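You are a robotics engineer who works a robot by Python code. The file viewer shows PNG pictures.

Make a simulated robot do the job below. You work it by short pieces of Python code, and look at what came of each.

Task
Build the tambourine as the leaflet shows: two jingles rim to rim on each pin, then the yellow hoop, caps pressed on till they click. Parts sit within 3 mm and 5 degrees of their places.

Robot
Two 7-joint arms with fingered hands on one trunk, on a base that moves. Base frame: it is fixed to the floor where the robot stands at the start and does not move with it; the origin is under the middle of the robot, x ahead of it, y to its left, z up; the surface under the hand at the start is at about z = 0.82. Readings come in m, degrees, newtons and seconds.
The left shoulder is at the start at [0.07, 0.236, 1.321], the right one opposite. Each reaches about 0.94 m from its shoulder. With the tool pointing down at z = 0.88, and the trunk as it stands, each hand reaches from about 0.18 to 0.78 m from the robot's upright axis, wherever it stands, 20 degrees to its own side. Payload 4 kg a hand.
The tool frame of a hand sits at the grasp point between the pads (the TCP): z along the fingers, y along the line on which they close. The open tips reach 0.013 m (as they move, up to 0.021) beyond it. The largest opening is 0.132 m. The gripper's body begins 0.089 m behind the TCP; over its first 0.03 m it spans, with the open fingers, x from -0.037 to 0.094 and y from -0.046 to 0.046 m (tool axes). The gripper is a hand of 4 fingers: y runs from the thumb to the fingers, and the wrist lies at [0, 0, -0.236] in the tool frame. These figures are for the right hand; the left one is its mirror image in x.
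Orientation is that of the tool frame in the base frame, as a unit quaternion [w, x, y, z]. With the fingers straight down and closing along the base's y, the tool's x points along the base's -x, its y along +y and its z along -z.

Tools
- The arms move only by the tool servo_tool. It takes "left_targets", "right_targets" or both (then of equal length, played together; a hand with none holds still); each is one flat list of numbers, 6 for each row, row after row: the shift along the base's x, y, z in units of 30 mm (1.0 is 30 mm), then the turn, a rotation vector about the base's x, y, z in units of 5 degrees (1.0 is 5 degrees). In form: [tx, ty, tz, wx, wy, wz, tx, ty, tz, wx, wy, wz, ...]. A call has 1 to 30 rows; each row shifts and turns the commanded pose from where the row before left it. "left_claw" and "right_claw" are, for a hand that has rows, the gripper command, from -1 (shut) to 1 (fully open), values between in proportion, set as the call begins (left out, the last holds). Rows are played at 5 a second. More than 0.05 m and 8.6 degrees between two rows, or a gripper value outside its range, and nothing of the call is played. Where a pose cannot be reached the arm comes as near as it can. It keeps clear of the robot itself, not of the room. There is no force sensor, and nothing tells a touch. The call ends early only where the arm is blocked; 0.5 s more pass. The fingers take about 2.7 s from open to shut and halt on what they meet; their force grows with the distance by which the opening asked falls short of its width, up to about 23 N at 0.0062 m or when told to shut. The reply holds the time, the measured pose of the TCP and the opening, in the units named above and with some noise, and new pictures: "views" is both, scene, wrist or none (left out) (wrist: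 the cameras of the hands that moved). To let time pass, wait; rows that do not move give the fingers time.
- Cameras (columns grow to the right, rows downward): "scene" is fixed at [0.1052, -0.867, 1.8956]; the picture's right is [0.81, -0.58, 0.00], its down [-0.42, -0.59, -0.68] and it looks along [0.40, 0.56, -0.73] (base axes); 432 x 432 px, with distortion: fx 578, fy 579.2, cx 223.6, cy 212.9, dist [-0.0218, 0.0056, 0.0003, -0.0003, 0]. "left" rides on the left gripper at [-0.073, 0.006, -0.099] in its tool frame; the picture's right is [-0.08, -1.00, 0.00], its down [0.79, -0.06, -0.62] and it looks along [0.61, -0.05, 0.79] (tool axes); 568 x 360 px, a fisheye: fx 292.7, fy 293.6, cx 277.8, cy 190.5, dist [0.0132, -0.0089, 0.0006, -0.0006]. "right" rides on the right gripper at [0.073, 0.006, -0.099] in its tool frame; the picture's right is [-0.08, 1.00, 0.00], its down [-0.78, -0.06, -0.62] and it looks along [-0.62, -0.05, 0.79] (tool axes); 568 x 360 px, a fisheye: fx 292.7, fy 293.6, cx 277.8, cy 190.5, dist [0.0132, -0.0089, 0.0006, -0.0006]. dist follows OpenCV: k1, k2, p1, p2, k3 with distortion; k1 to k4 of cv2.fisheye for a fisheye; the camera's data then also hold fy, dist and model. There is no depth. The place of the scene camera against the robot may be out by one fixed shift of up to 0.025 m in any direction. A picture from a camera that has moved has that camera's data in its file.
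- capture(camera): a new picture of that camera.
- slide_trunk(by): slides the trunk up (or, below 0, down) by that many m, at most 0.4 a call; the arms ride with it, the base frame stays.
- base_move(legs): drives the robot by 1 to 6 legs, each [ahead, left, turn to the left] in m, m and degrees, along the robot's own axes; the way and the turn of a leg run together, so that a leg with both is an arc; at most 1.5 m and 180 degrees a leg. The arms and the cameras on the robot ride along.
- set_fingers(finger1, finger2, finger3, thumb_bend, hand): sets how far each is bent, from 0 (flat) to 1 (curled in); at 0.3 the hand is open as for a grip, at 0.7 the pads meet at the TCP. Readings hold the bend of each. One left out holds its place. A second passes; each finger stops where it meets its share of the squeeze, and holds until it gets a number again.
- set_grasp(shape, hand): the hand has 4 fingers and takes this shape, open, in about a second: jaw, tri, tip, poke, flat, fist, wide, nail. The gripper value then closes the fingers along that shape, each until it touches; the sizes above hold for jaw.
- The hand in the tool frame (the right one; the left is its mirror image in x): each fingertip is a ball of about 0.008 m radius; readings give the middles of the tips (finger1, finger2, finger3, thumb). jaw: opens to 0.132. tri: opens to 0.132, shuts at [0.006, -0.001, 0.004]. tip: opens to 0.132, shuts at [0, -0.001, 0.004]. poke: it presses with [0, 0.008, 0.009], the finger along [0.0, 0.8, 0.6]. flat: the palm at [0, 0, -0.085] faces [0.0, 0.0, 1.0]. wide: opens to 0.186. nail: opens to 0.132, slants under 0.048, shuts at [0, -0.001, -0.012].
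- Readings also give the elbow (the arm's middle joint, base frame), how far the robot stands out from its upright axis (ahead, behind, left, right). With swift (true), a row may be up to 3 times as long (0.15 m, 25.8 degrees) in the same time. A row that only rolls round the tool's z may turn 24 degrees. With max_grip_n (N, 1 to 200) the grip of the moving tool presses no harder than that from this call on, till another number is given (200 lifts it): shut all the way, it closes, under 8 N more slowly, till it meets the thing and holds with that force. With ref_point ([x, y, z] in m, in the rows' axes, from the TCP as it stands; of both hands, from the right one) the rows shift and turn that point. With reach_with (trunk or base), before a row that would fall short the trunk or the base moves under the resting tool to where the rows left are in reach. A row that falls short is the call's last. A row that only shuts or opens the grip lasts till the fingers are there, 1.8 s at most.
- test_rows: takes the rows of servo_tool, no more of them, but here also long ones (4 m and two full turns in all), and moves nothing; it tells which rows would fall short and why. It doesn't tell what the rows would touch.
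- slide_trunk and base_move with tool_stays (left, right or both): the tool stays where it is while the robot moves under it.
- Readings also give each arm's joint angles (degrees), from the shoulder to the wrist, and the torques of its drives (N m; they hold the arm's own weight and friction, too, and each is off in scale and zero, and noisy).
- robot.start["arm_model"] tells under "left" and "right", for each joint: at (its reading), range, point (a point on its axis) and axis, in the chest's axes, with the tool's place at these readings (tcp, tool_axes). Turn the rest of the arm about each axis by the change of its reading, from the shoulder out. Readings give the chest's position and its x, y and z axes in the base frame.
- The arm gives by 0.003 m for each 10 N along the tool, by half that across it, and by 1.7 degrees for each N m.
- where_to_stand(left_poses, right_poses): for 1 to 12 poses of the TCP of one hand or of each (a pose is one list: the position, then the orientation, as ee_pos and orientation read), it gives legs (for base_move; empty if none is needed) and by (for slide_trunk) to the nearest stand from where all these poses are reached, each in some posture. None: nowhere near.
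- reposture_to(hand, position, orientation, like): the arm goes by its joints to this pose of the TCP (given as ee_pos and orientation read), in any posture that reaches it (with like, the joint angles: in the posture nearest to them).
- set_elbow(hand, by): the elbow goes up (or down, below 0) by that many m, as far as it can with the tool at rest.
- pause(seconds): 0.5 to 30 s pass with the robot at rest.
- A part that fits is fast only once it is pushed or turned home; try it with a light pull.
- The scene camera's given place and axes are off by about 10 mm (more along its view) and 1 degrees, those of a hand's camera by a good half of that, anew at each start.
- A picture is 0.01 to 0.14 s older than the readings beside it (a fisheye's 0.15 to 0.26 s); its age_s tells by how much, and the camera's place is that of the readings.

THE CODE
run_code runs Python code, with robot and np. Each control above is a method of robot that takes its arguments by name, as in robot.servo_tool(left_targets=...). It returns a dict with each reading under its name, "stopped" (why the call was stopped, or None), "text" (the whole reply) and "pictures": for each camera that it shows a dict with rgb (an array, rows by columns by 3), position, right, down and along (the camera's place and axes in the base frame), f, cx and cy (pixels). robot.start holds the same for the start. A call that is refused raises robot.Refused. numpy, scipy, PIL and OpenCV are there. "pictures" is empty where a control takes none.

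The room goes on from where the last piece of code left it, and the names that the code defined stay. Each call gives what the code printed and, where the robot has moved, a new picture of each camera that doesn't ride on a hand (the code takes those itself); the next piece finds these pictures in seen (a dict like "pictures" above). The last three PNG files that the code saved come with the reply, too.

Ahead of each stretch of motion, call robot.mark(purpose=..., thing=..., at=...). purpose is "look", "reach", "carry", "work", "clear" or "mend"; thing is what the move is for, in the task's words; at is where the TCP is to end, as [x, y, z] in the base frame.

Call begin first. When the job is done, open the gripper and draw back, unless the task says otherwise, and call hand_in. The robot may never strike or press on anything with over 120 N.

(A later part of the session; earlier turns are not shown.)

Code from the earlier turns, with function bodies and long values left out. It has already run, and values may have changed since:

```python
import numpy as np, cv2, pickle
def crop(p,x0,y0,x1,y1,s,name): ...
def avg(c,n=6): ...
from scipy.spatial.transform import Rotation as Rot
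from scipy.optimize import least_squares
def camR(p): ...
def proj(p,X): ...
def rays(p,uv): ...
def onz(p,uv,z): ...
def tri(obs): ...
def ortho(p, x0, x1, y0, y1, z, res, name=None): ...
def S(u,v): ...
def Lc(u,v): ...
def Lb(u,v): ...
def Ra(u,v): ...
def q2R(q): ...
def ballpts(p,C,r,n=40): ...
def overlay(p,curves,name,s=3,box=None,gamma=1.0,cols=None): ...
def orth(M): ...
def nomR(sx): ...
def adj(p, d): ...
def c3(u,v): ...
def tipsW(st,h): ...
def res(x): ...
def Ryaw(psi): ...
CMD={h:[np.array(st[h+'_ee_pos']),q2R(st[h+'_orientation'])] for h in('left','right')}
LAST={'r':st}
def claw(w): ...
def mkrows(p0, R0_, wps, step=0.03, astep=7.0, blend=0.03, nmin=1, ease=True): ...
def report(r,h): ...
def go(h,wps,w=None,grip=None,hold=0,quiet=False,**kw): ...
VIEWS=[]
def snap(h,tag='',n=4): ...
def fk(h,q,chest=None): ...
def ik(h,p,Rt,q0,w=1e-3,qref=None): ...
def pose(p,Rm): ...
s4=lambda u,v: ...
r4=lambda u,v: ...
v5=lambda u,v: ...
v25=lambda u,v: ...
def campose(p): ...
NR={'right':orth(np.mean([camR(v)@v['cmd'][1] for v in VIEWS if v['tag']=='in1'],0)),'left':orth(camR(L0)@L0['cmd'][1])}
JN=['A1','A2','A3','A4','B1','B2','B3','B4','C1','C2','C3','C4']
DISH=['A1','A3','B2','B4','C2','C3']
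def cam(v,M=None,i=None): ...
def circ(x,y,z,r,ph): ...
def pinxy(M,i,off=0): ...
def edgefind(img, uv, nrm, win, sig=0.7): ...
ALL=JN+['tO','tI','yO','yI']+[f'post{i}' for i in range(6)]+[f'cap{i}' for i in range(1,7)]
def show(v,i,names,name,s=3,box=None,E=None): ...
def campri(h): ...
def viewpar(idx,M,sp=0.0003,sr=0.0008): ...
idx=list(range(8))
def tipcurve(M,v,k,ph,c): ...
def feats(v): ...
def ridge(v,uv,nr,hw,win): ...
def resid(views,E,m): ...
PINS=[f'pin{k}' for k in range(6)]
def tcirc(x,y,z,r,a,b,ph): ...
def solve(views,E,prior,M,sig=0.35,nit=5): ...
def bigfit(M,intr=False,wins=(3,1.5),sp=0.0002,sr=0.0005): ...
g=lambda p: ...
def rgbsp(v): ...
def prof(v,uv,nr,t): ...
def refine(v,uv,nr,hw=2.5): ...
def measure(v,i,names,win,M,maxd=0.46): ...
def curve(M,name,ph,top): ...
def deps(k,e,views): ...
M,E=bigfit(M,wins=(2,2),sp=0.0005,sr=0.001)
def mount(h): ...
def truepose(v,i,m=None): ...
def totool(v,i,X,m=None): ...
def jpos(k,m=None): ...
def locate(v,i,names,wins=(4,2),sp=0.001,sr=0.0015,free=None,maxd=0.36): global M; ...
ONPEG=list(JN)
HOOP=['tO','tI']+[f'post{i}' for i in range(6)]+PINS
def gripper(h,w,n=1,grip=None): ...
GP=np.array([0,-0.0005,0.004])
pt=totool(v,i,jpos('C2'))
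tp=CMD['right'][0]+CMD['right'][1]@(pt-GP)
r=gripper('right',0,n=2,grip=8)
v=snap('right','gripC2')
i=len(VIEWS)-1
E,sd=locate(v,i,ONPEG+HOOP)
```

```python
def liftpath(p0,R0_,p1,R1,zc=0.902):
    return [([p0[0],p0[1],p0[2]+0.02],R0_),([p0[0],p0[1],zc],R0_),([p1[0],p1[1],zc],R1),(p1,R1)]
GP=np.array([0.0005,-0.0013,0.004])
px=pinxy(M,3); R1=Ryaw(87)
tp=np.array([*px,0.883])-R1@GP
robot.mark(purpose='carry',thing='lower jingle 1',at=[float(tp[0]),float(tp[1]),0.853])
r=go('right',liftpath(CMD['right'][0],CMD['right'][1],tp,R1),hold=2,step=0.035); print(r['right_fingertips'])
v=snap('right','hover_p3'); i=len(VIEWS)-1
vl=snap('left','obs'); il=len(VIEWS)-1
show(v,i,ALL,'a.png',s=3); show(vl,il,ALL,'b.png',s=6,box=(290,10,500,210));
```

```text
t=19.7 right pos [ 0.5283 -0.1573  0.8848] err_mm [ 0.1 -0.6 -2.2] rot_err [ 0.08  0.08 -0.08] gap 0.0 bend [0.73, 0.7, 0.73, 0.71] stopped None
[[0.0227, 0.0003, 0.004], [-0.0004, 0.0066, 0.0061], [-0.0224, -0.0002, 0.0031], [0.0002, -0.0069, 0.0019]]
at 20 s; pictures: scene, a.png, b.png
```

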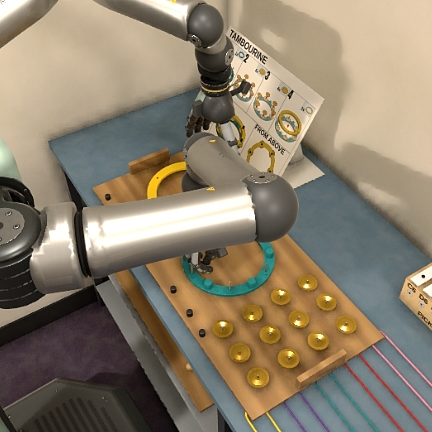

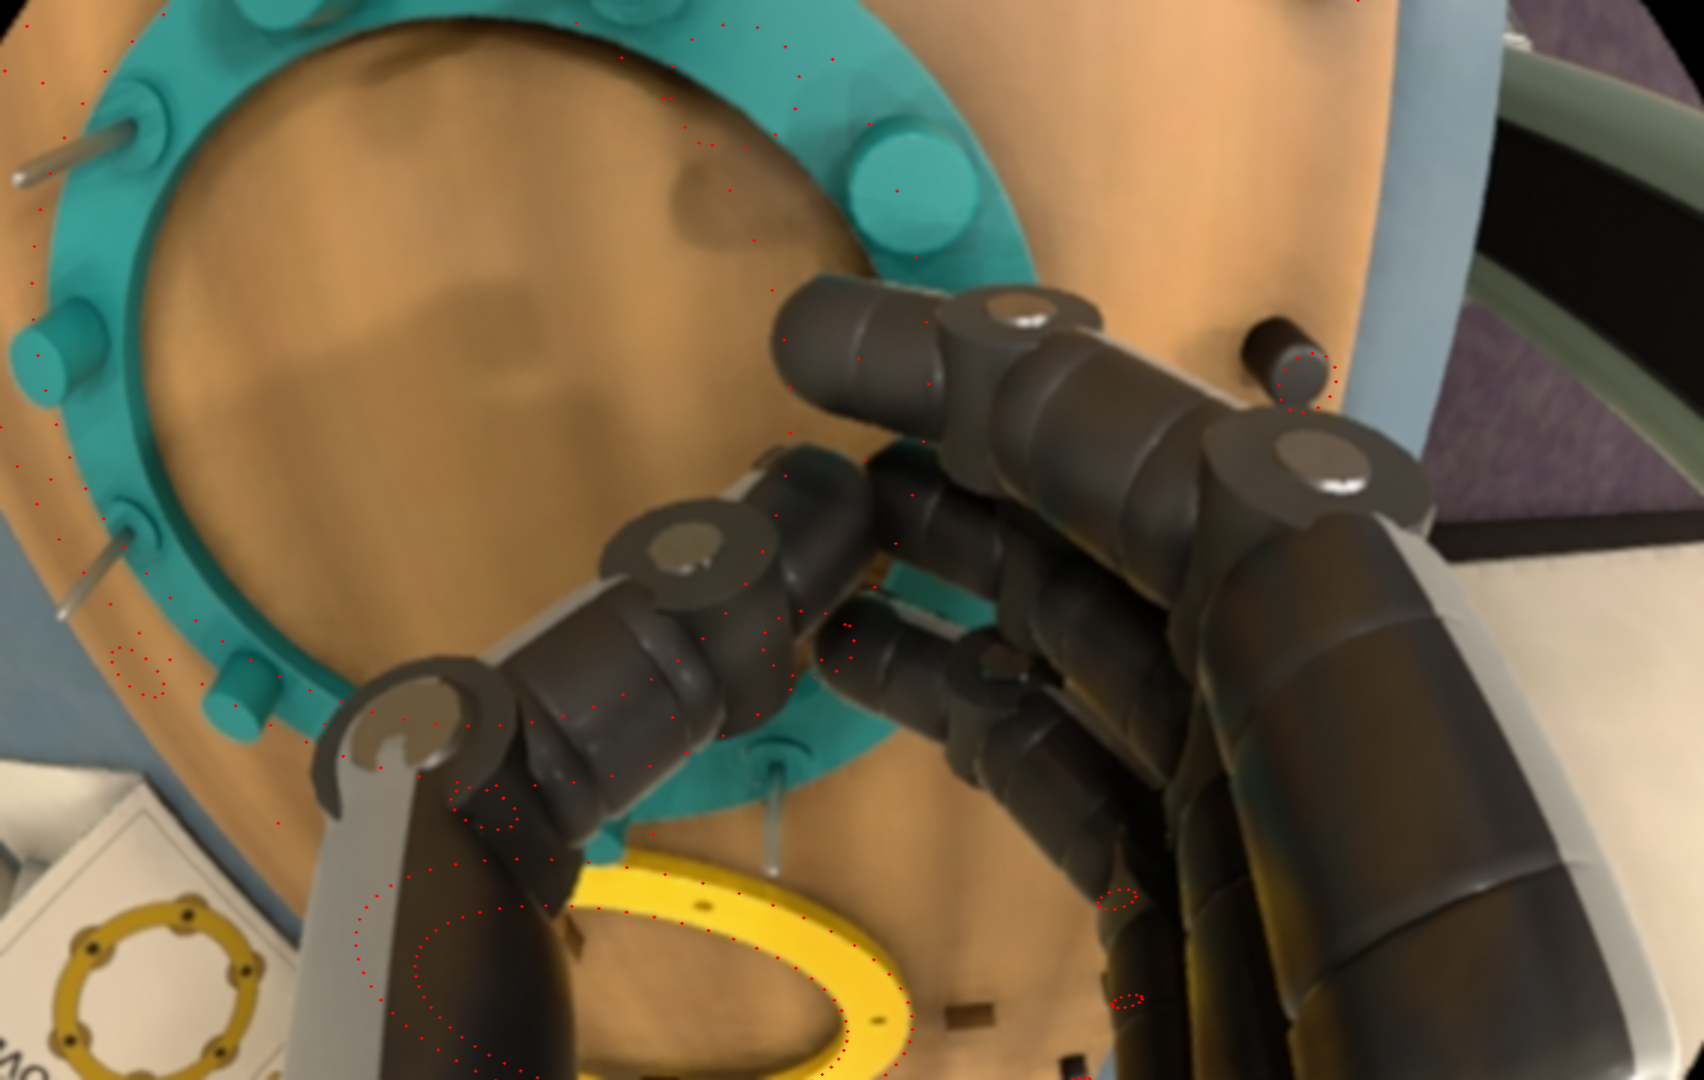

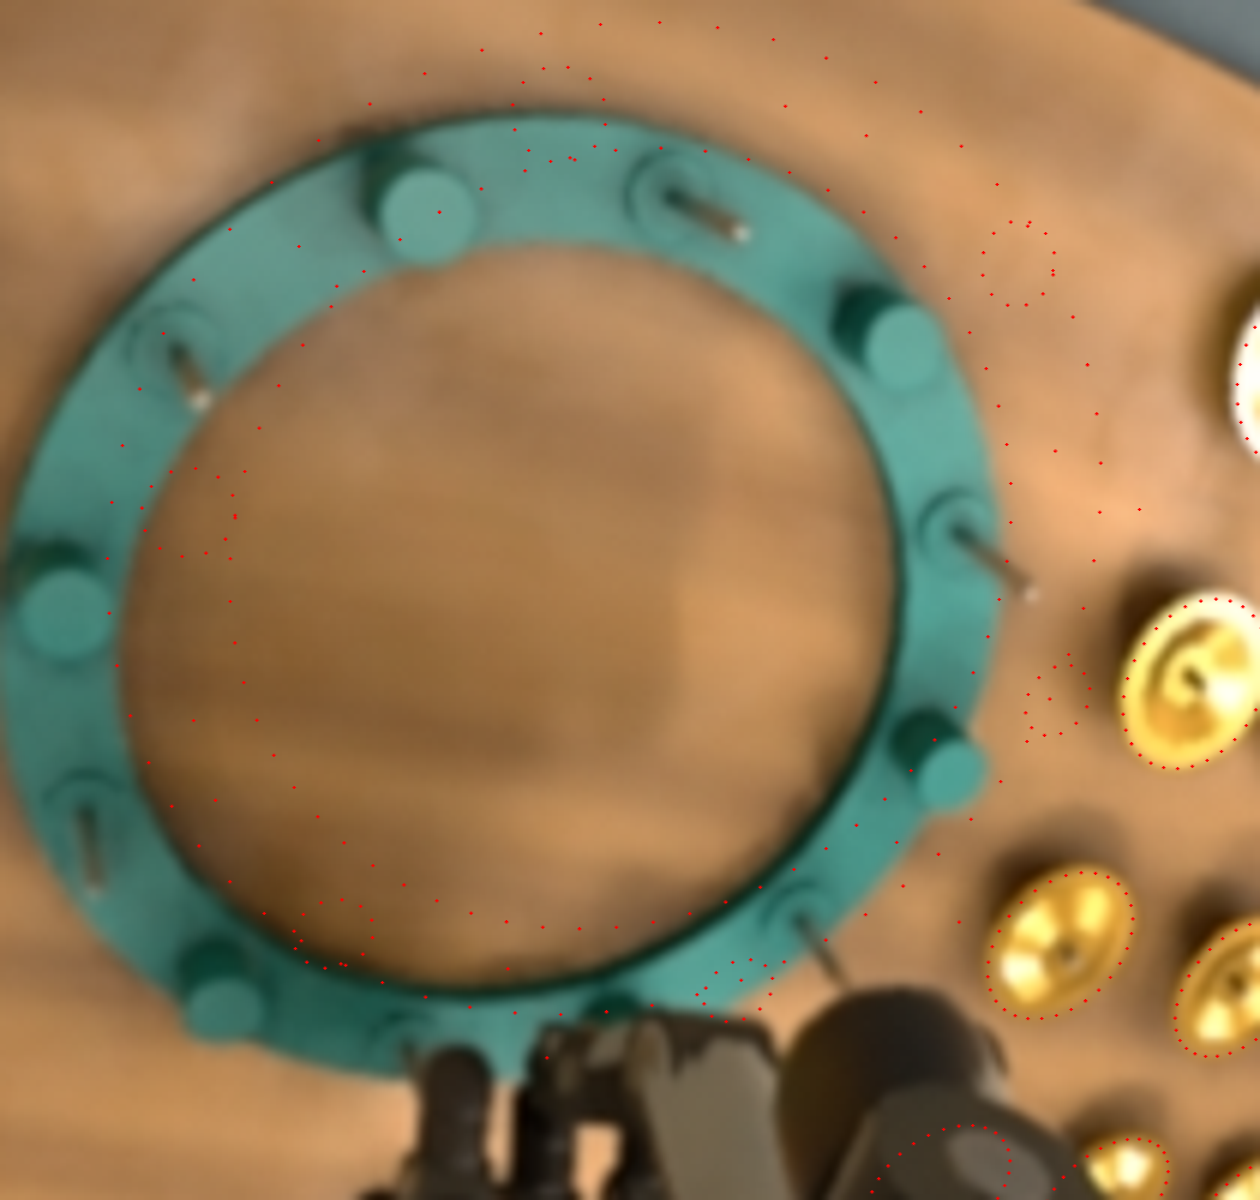

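```python
print(r['text'])
S2=avg('scene')
crop(S2,170,205,390,410,6,'a.png')
print(np.round(np.cumsum(mkrows(np.array([0.5459,-0.4354,0.8471]),R1,liftpath(np.array([0.5459,-0.4354,0.8471]),R1,tp,R1),step=0.035)[:,:3],0)*0.03+[0.5459,-0.4354,0.8471],3))
cl=cam(vl,M,il); l6=lambda u,v: np.array([290+u/6-.42,10+v/6-.42])
pp=onz(cl,[l6(428,215),l6(903,347),l6(950,775),l6(65,610),l6(222,1008)],M['pz']); print(pp)
Mold=dict(M)
ce=(pp[1]+pp[4])/2; M['tx'],M['ty']=ce[:2]; M['tyaw']=np.arctan2(pp[1][1]-ce[1],pp[1][0]-ce[0])+np.radians(30)
for win in(4,2,1.5):
    pr={**viewpar([i,il],M,0.0007,0.001),'tx':(M['tx'],0.01),'ty':(M['ty'],0.01),'tyaw':(M['tyaw'],0.1)}
    E=measure(v,i,HOOP+['cap4','bN'],win*1.5,M)+measure(vl,il,HOOP+['yO','yI','cap2','cap3','bN','bF'],win,M)
    M,sd,e=solve(VIEWS,E,pr,M)
print(e,M['tx'],M['ty'],np.degrees(M['tyaw']),M['tx']-Mold['tx'],M['ty']-Mold['ty'],np.degrees(M['tyaw']-Mold['tyaw']))
show(v,i,ALL,'b.png',s=3,E=E); show(vl,il,ALL,'c.png',s=3,E=E);
```

```text
t: 19.7
left_ee_pos: [0.6624, -0.0173, 1.0616]
left_orientation: [-0.001, 0.0, 1.0, 0.001]
left_finger_gap: 0.1319
left_shape: jaw
left_bend: [0.3, 0.3, 0.3, 0.3]
left_fingertips: [[-0.0236, 0.0742, 0.0055], [0.0, 0.0748, 0.0045], [0.0231, 0.0737, 0.0055], [-0.0007, -0.0758, 0.0036]]
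left_joint angles: [111.5, 8.2, -115.9, 77.4, -72.4, 25.5, -111.6]
left_joint torques: [23.25, 0.91, 6.52, -6.56, -0.34, -0.08, -0.22]
left_elbow: [0.4667, 0.1969, 1.4347]
right_ee_pos: [0.5283, -0.1573, 0.8848]
right_orientation: [0.0, -0.688, 0.726, 0.001]
right_finger_gap: 0.0
right_shape: jaw
right_bend: [0.73, 0.7, 0.73, 0.71]
right_fingertips: [[0.0227, 0.0003, 0.004], [-0.0004, 0.0066, 0.0061], [-0.0224, -0.0002, 0.0031], [0.0002, -0.0069, 0.0019]]
right_joint angles: [89.9, 24.1, -111.9, 105.4, -68.8, -5.9, -6.7]
right_joint torques: [18.76, 0.43, 8.16, 0.64, -0.2, -0.15, 0.11]
right_elbow: [0.468, -0.4097, 1.3058]
right joints allow a turn about the tool's z of: [180.0, -180.0]
trunk travel left (down, up): [-0.8, 0.14]
robot x, y, heading: [0.0694, -0.0598, 0.0]
stands out: [0.694, 0.288, 0.335, 0.423]
chest position: [0.0739, -0.0607, 1.3204]
chest axes: [[1.0, -0.0009, -0.0042], [0.0009, 1.0, 0.0004], [0.0042, -0.0004, 1.0]]
[[ 0.546 -0.435  0.866]
 [ 0.545 -0.429  0.897]
 [ 0.543 -0.396  0.902]
 [ 0.541 -0.363  0.902]
 [ 0.539 -0.329  0.902]
 [ 0.537 -0.296  0.902]
 [ 0.535 -0.262  0.902]
 [ 0.533 -0.229  0.902]
 [ 0.531 -0.195  0.902]
 [ 0.529 -0.162  0.899]
 [ 0.528 -0.157  0.887]]
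[[ 0.693  -0.098   0.8536]
 [ 0.6876 -0.1954  0.8536]
 [ 0.6004 -0.2397  0.8536]
 [ 0.6113 -0.0444  0.8536]
 [ 0.5244 -0.0888  0.8536]]
0.11165236404197673 0.6044366779053219 -0.14295093180226143 -3.1456340152048887 -0.023100900444983363 0.019490033798224726 -0.11672148523898612
at 20 s; pictures: a.png, b.png, c.png
```

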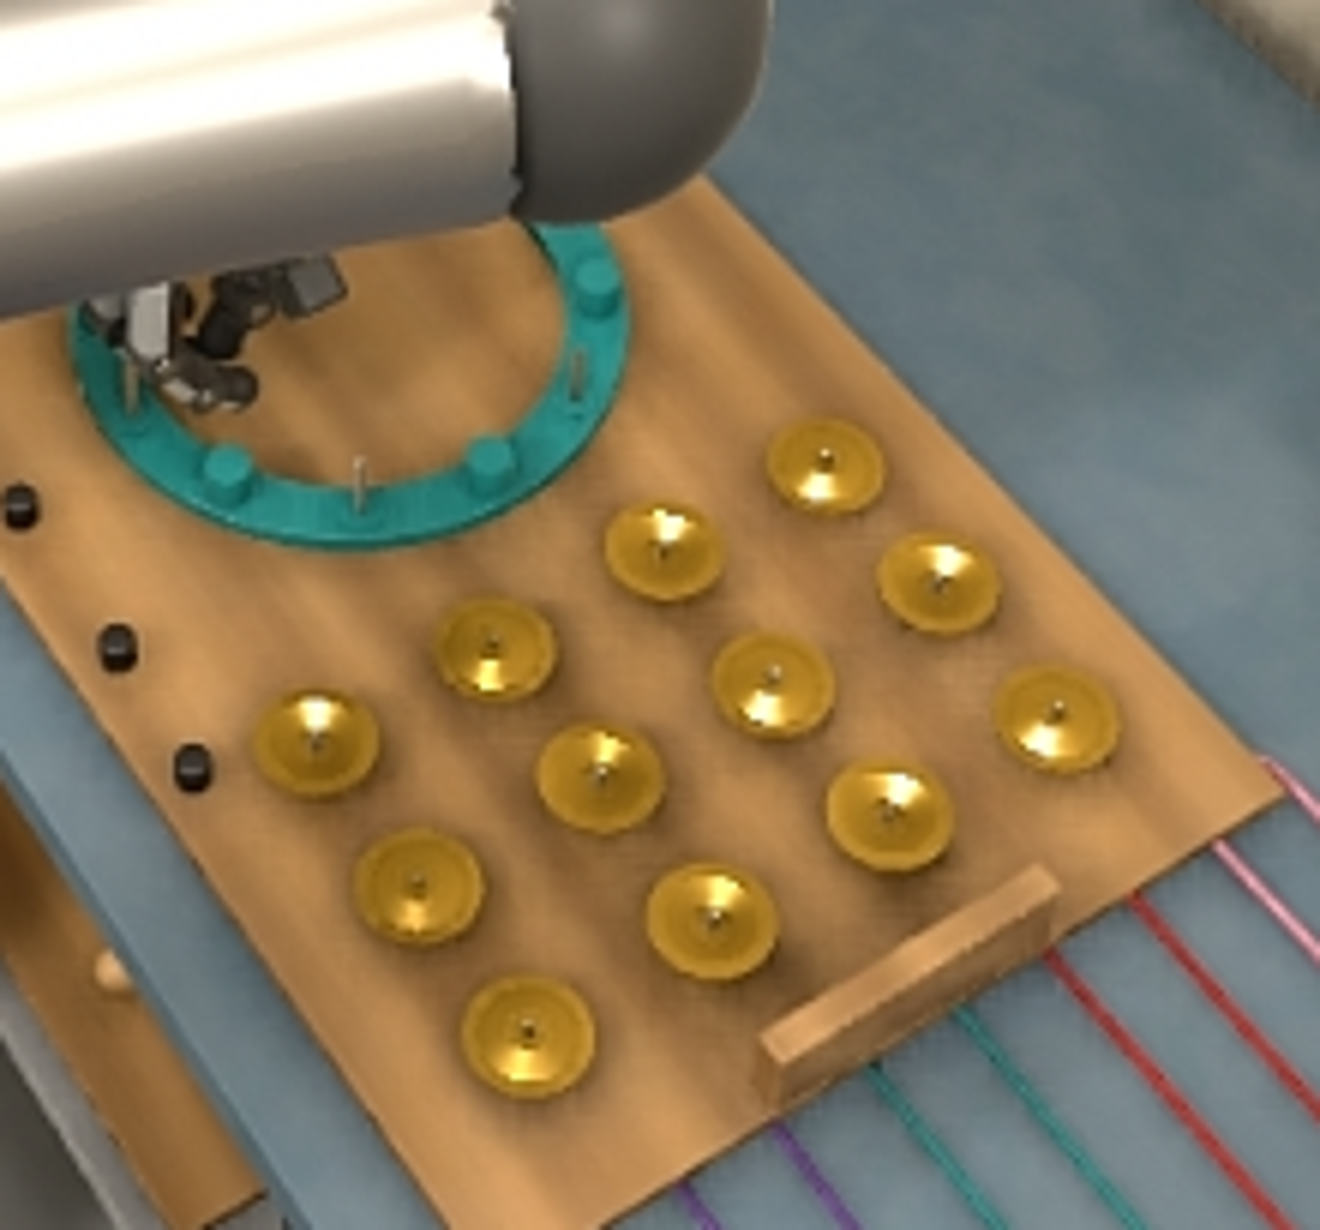

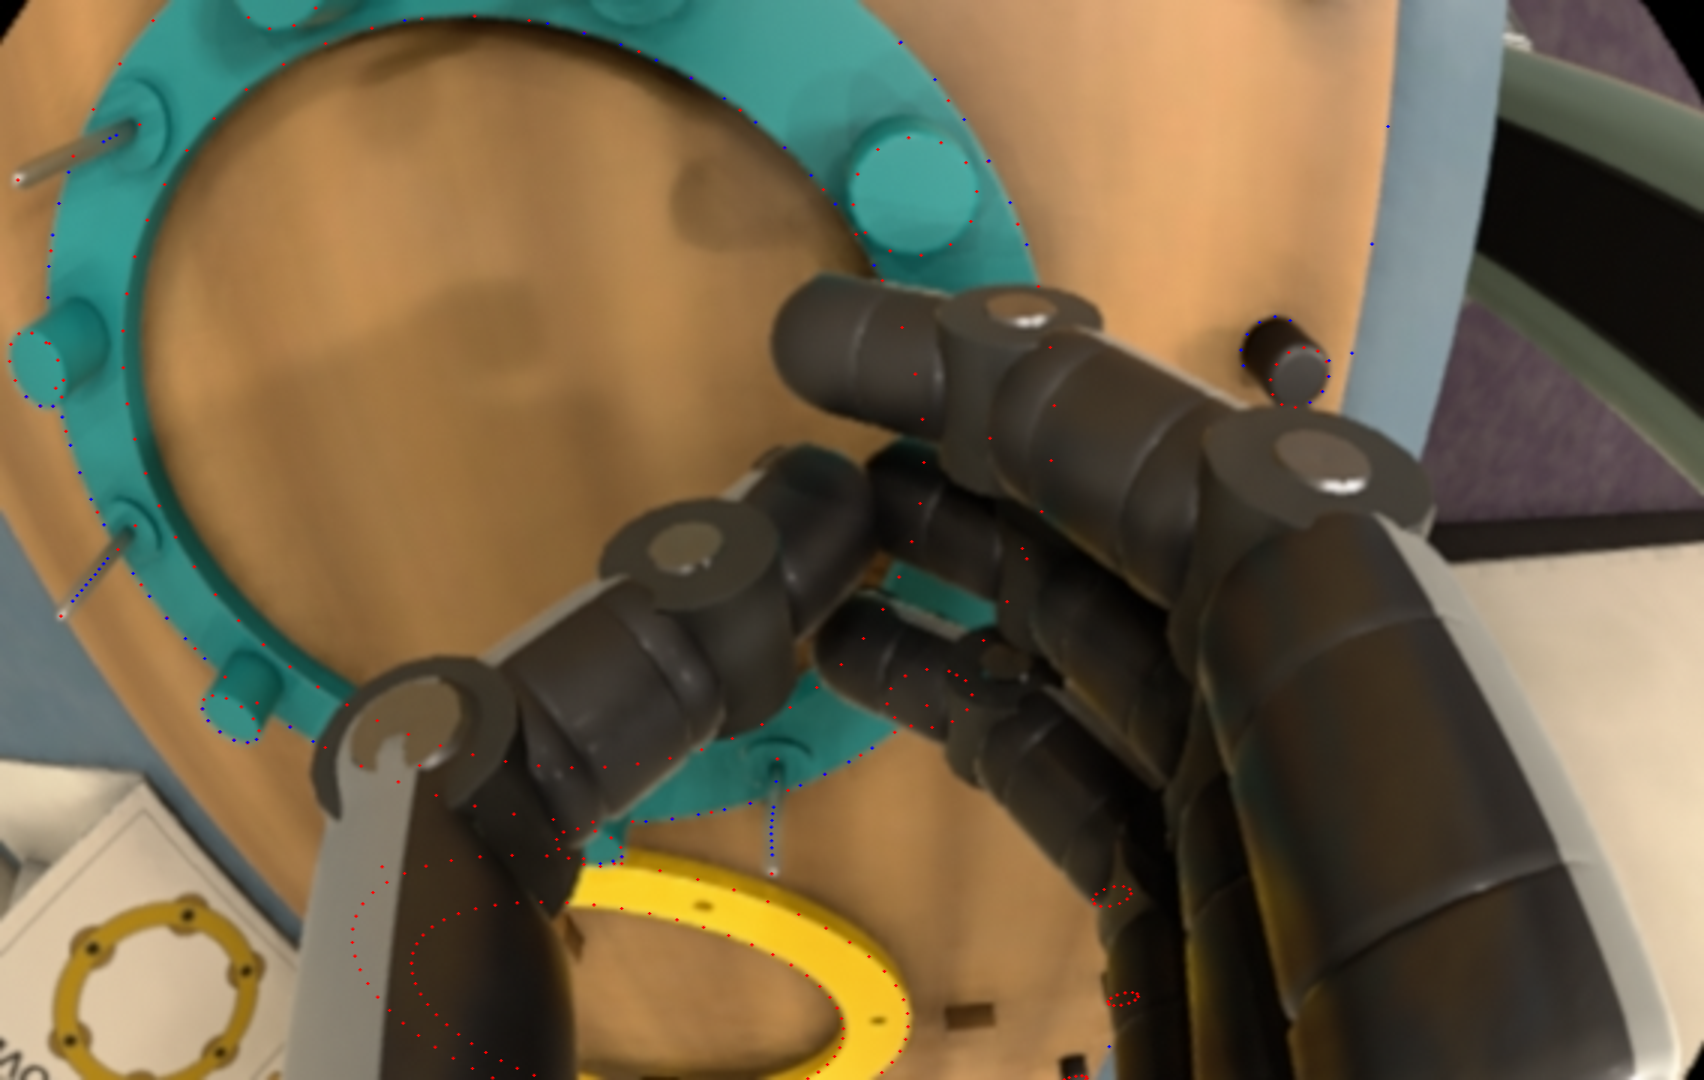

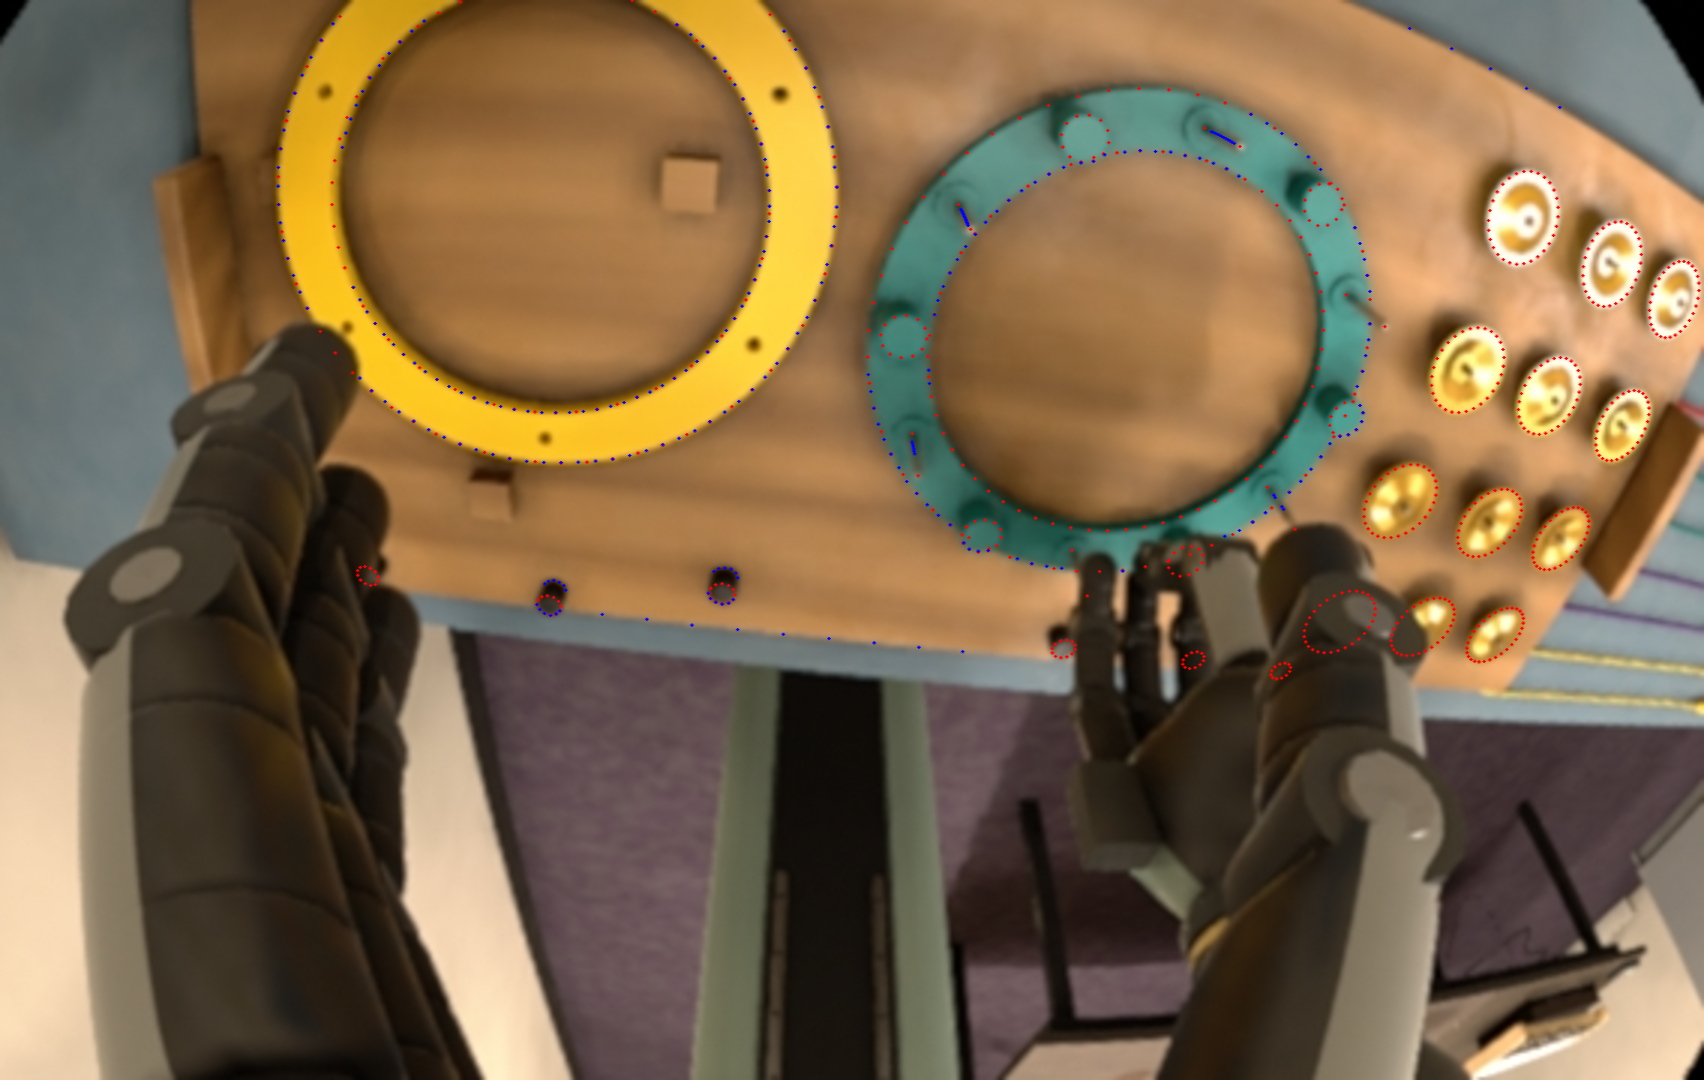

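```python
ims=[]
for ii in (10,11):
    vv=VIEWS[ii]; c=cam(vv,M); t,Rt=campose(vv)
    cs=[proj(c,ballpts(c,t+Rt@f,0.008)) for f in vv['tips']]+[proj(c,t+Rt@f) for f in vv['tips']]
    overlay(vv,cs,'ab'[ii-10]+'.png',s=7,box=(170,70,400,250),gamma=0.55)
```

```text
at 20 s; pictures: a.png, b.png
```

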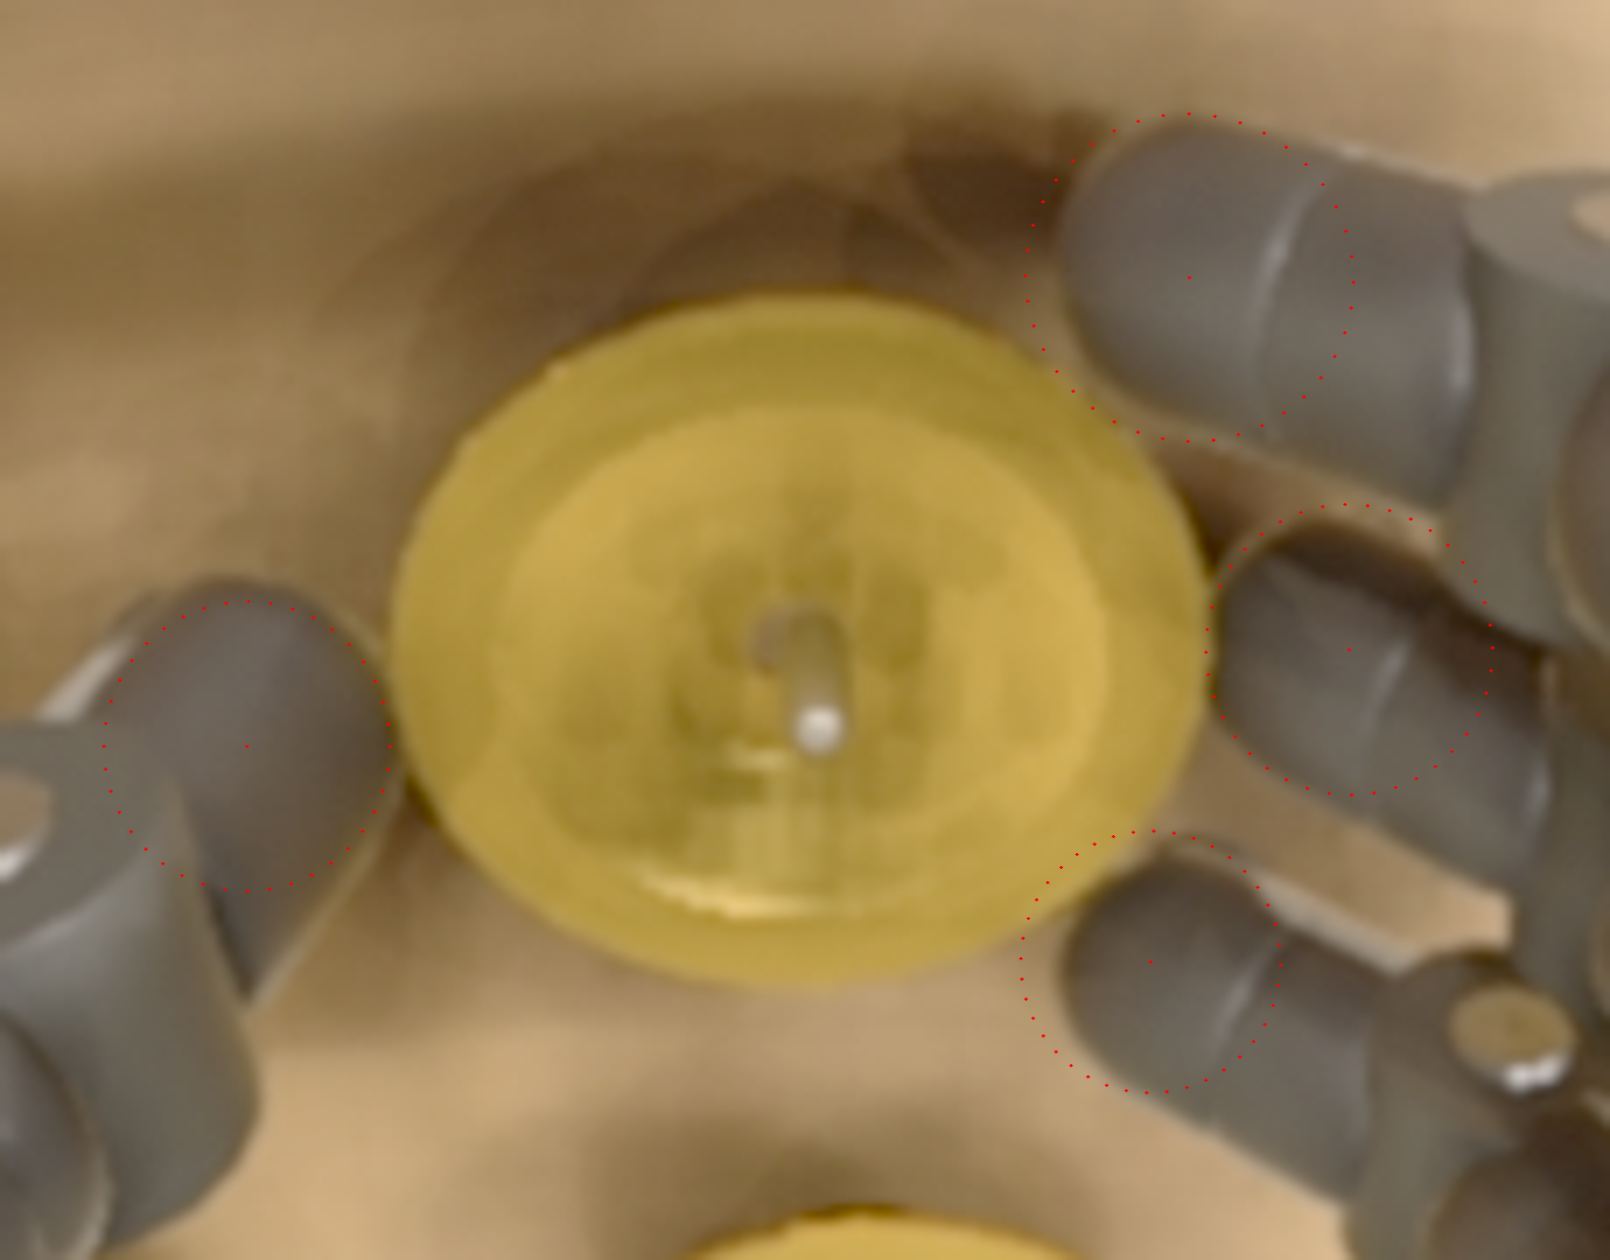

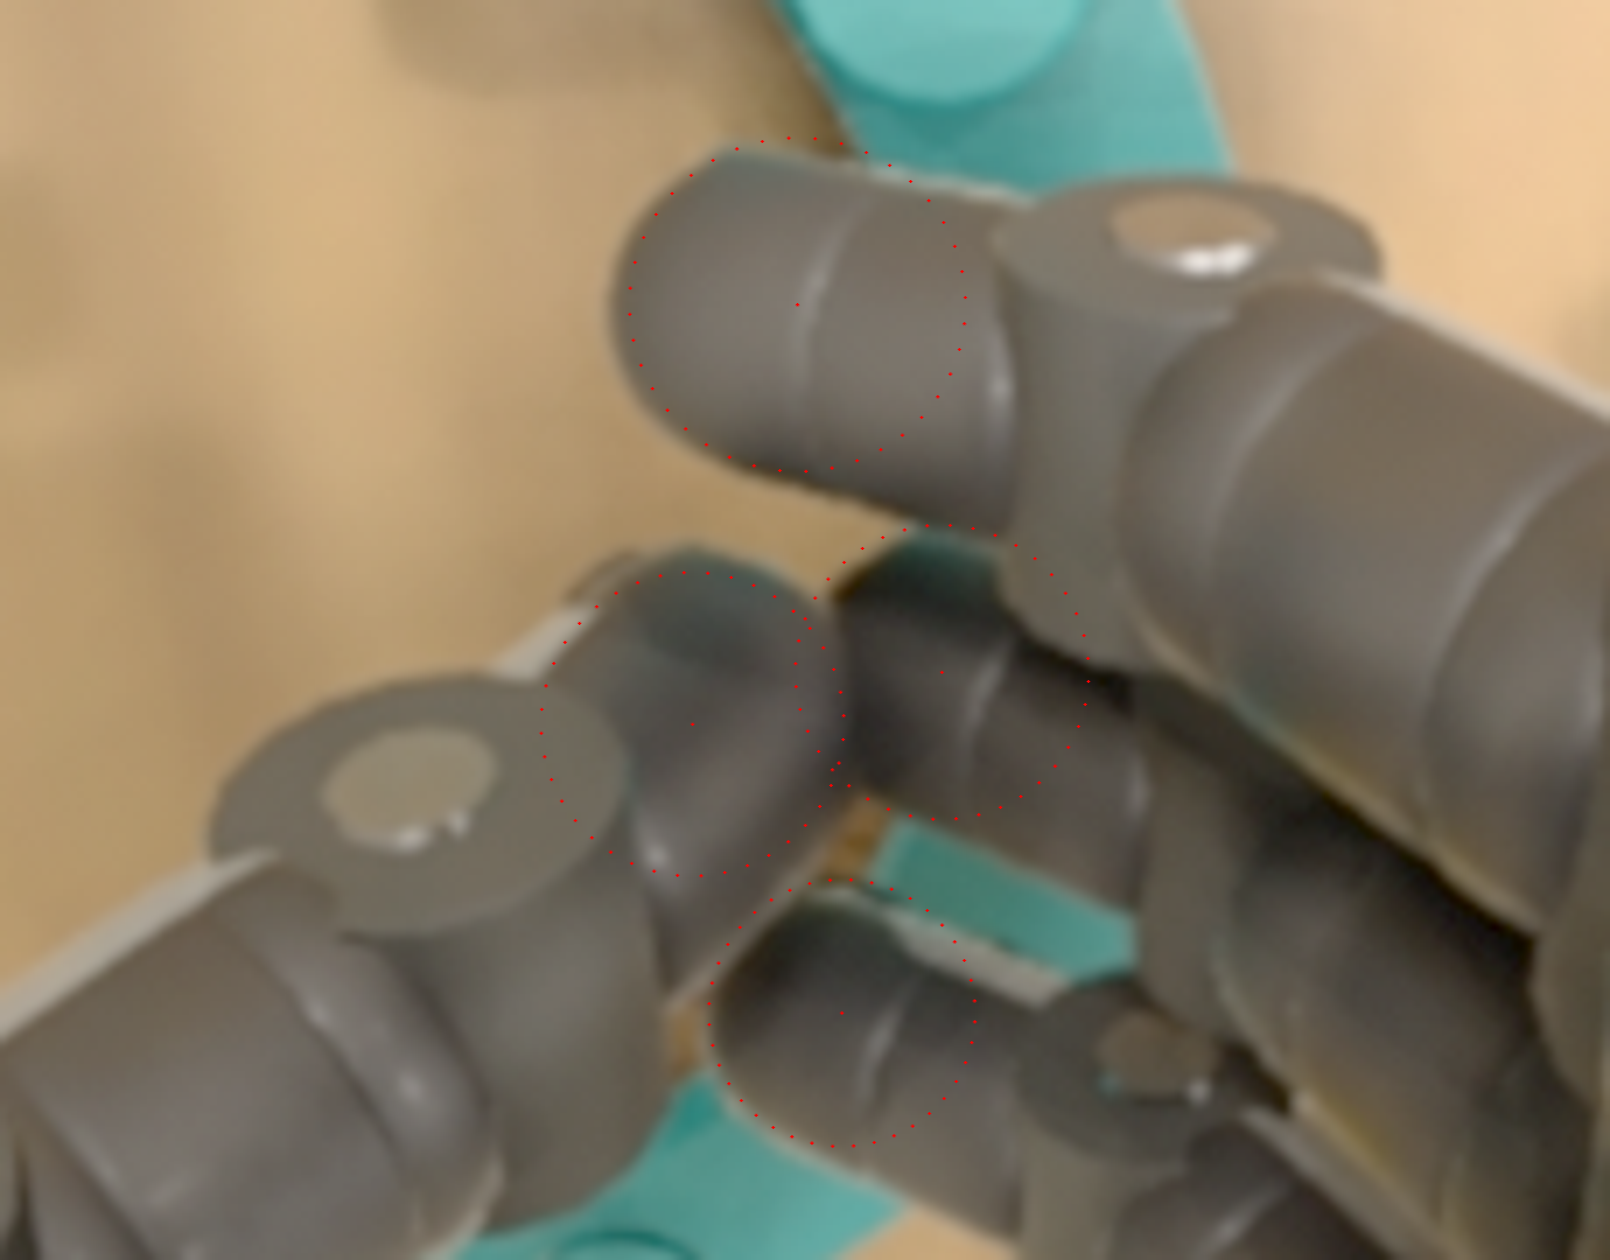

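```python
ONPEG=list(JN)
def Rg(psi): return Ryaw(psi)@Rot.from_euler('x',-1.8,degrees=True).as_matrix()
GP=np.array([0.0,-0.0013,0.003])
R1=Rg(87); tp=jpos('A3')-R1@GP
robot.mark(purpose='mend',thing='lower jingle 1',at=[float(x) for x in tp])
p0=CMD['right'][0]
r=go('right',[([p0[0]+0.005,p0[1]-0.005,0.90],R1),([tp[0],tp[1],0.90],R1),(tp+[0,0,0.018],R1)],w=0.054,hold=2,blend=0.02)
v=snap('right','hoverA3'); i=len(VIEWS)-1
E,sd=locate(v,i,[k for k in ONPEG if k!='C2']+HOOP)
print(totool(v,i,jpos('A3')), truepose(v,i)[0]-CMD['right'][0], r['right_fingertips'])
show(v,i,ALL,'a.png',s=3,E=E);
```

```text
t=22.0 right pos [ 0.6276 -0.3094  0.8651] err_mm [-1.  -1.9  0.3] rot_err [-0.05 -0.02 -0.08] gap 0.0537 bend [0.54, 0.54, 0.54, 0.54] stopped None
view 13 hoverA3 n 170 res 0.22 dv [ 0.3  0.7 -0.4  0.8  0.5 -0. ]
[-0.0015 -0.0019  0.0215] [-0.0001 -0.0015  0.0005] [[0.0228, 0.035, 0.0054], [-0.0001, 0.0342, 0.0054], [-0.0238, 0.0345, 0.0048], [-0.0004, -0.0366, 0.0044]]
at 22 s; pictures: scene, a.png
```

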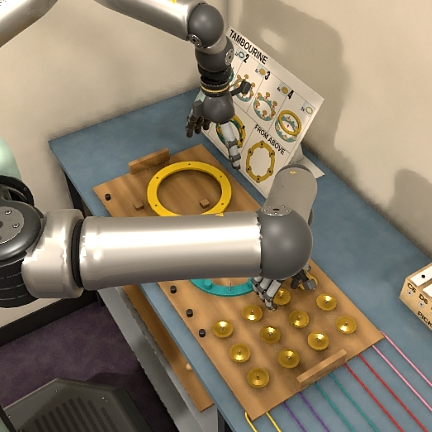

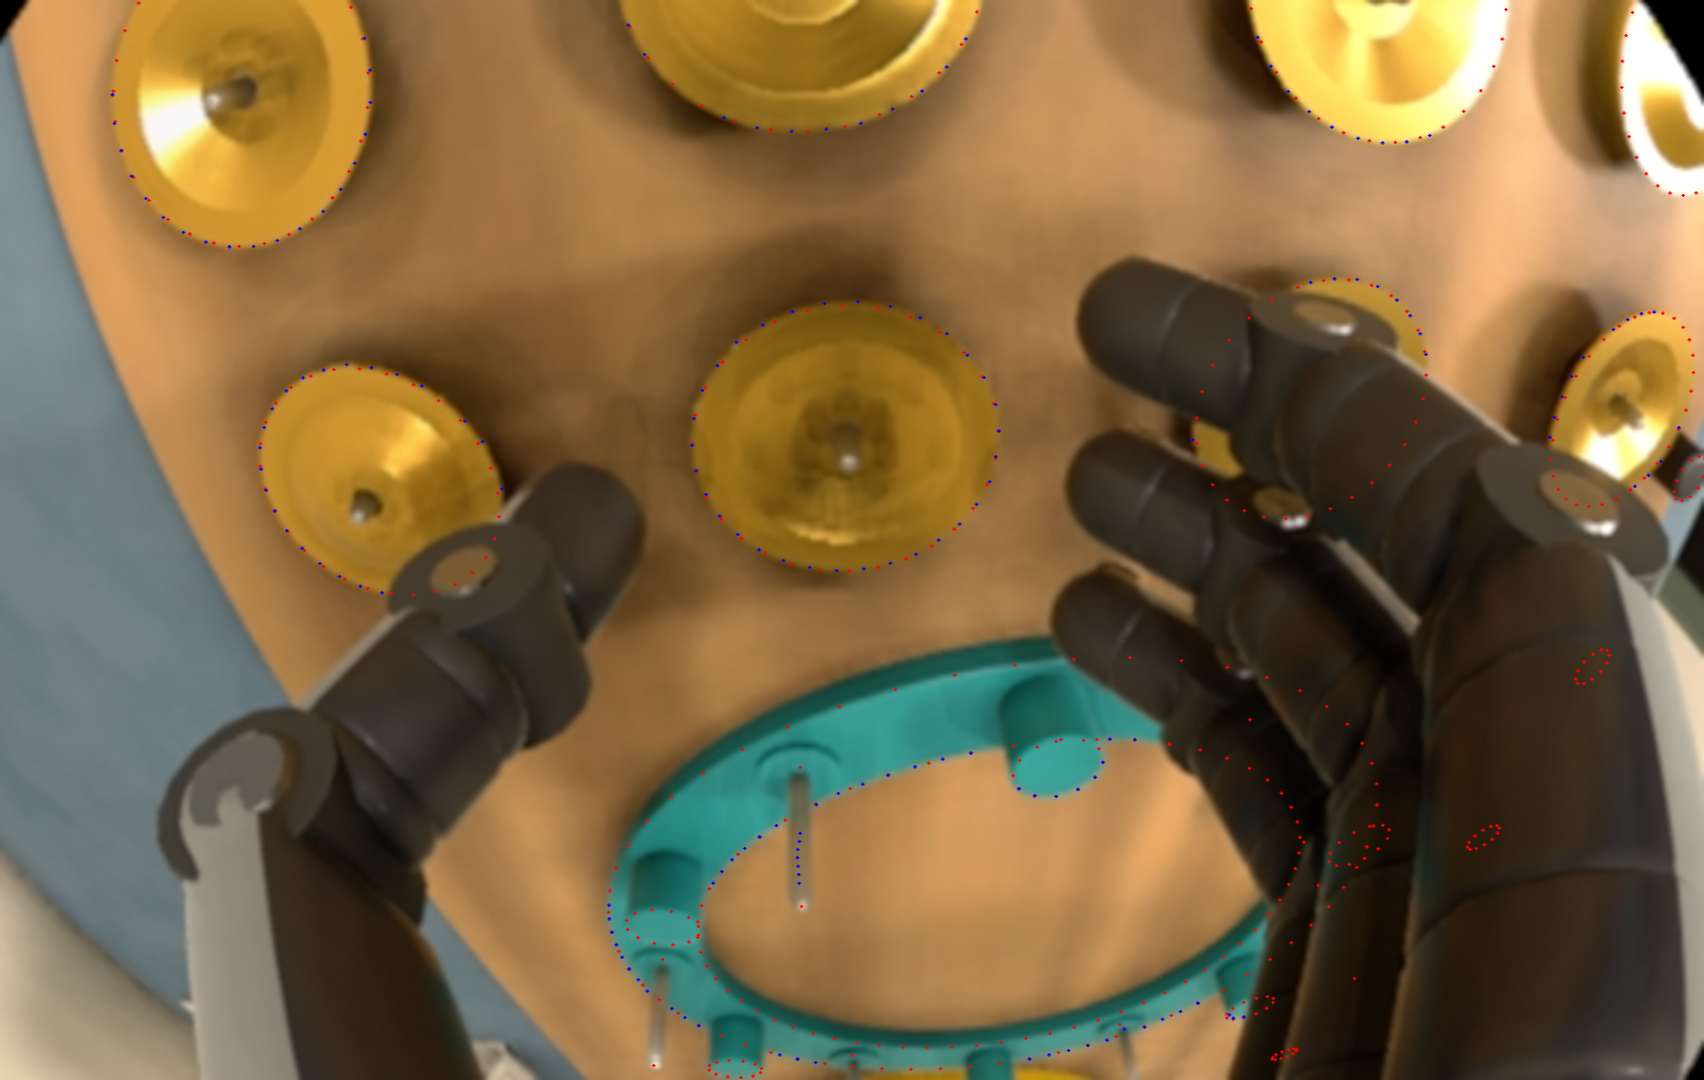

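```python
def aim(v,i,X,gp,h='right'):
    # commanded TCP that brings the tool point gp to the model point X
    t,Rt=truepose(v,i); return CMD[h][0]+(np.array(X)-(t+Rt@gp))
tp=aim(v,i,jpos('A3'),GP)
r=go('right',[(tp,R1)],step=0.012,hold=2)
v=snap('right','atA3'); i=len(VIEWS)-1
E,sd=locate(v,i,[k for k in ONPEG if k!='C2']+HOOP)
print(totool(v,i,jpos('A3')), truepose(v,i)[0]-CMD['right'][0])
```

```text
t=23.1 right pos [ 0.6279 -0.3055  0.8455] err_mm [-0.8  0.4 -0.8] rot_err [-0.05 -0.02 -0.08] gap 0.0537 bend [0.54, 0.54, 0.54, 0.54] stopped None
view 14 atA3 n 137 res 0.18 dv [ 0.4  1.2 -0.5  0.7 -1.6 -0.1]
[ 0.0016 -0.0012  0.0037] [0.0001 0.0001 0.0011]
at 23 s; pictures: scene
```

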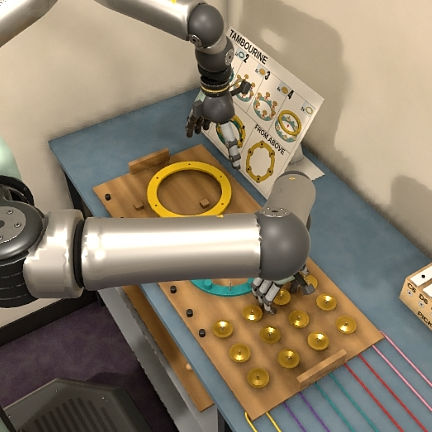

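```python
tp=aim(v,i,jpos('A3'),GP)
r=go('right',[(tp,R1)],quiet=True)
r=gripper('right',0,n=4,grip=12); print(r['right_fingertips'],r['right_joint torques'])
v=snap('right','gripA3'); i=len(VIEWS)-1
ONPEG.remove('A3')
E,sd=locate(v,i,[k for k in ONPEG if k!='C2']+HOOP)
print(totool(v,i,jpos('A3')), truepose(v,i)[0]-CMD['right'][0])
def heldfit(v,x0=None,wins=(8,3),name=None):
    # the held jingle's rim in the tool frame: centre and tilt
    mp,mR=mount(v['hand']); c=dict(v); c['position']=mp; c['right'],c['down'],c['along']=mR
    x=np.r_[GP,np.radians(1.8),0] if x0 is None else np.array(x0); ph=np.arange(90)*2*np.pi/90; Fv=feats(v)
    def cv_(x,ph,top): 
        X=tcirc(x[0],x[1],x[2],M['rj'],x[3],x[4],ph); X[:,2]-=np.where(top,0.5,-0.5)*M['th']; return X
    for win in wins:
        top=(np.c_[np.cos(ph),np.sin(ph)]*(mp-cv_(x,ph,True))[:,:2]).sum(1)<0
        uv=proj(c,cv_(x,ph,top)); tg=proj(c,cv_(x,ph+1e-4,top))-uv; nr=np.c_[tg[:,1],-tg[:,0]]; nr/=np.linalg.norm(nr,axis=1)[:,None]
        nr*=np.sign((nr*(uv-uv.mean(0))).sum(1))[:,None]
        d,g=edgefind(Fv['yel'],uv,nr,win); u=uv+d[:,None]*nr
        d2,ok,ci,co=refine(v,u,nr); u=u+d2[:,None]*nr; ok&=(g>3.5)
        ok&=~((co.max(1)-co.min(1)<25)&(co.max(1)<90))
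        if ok.sum()<12: print('no rim found',ok.sum()); return None
        f=lambda x: np.r_[((proj(c,cv_(x,ph[ok],top[ok]))-u[ok])*nr[ok]).sum(1)/0.3,(x[3:]-[0.03,0])/0.2]
        o=least_squares(f,x,loss='cauchy',f_scale=1.5,x_scale=[1e-3]*3+[0.03]*2); x=o.x
    print('held',np.round(x[:3]*1000,2),'tilt',np.round(np.degrees(x[3:]),1),'n',ok.sum(),'res',round(np.median(np.abs(o.fun[:-2]))*0.3,2))
    if name: overlay(v,[proj(c,cv_(x,ph,top)),u[ok]],name,s=6,box=(170,70,400,250),gamma=0.7,cols=[(255,0,0),(0,0,255)])
    return x
hx=heldfit(v,name='a.png')
```

```text
t=25.5 right pos [ 0.6284 -0.307   0.8447] err_mm [-0.1  0.6 -1. ] rot_err [-0.05 -0.02 -0.08] gap 0.0316 bend [0.66, 0.57, 0.68, 0.57] stopped None
[[0.0228, 0.0153, 0.0051], [0.0004, 0.0284, 0.0062], [-0.0226, 0.0119, 0.0057], [-0.0002, -0.0317, 0.0034]] [20.24, 0.09, 7.9, -0.98, -0.11, -0.07, 0.04]
view 15 gripA3 n 113 res 0.19 dv [ 1.1  0.5 -1.4  0.9 -0.4 -0. ]
[-0.0002 -0.0007  0.0025] [ 0.0007 -0.0002  0.0006]
held [ 0.52 -1.45  1.7 ] tilt [1.6 0.6] n 73 res 0.14
at 26 s; pictures: scene, a.png
```

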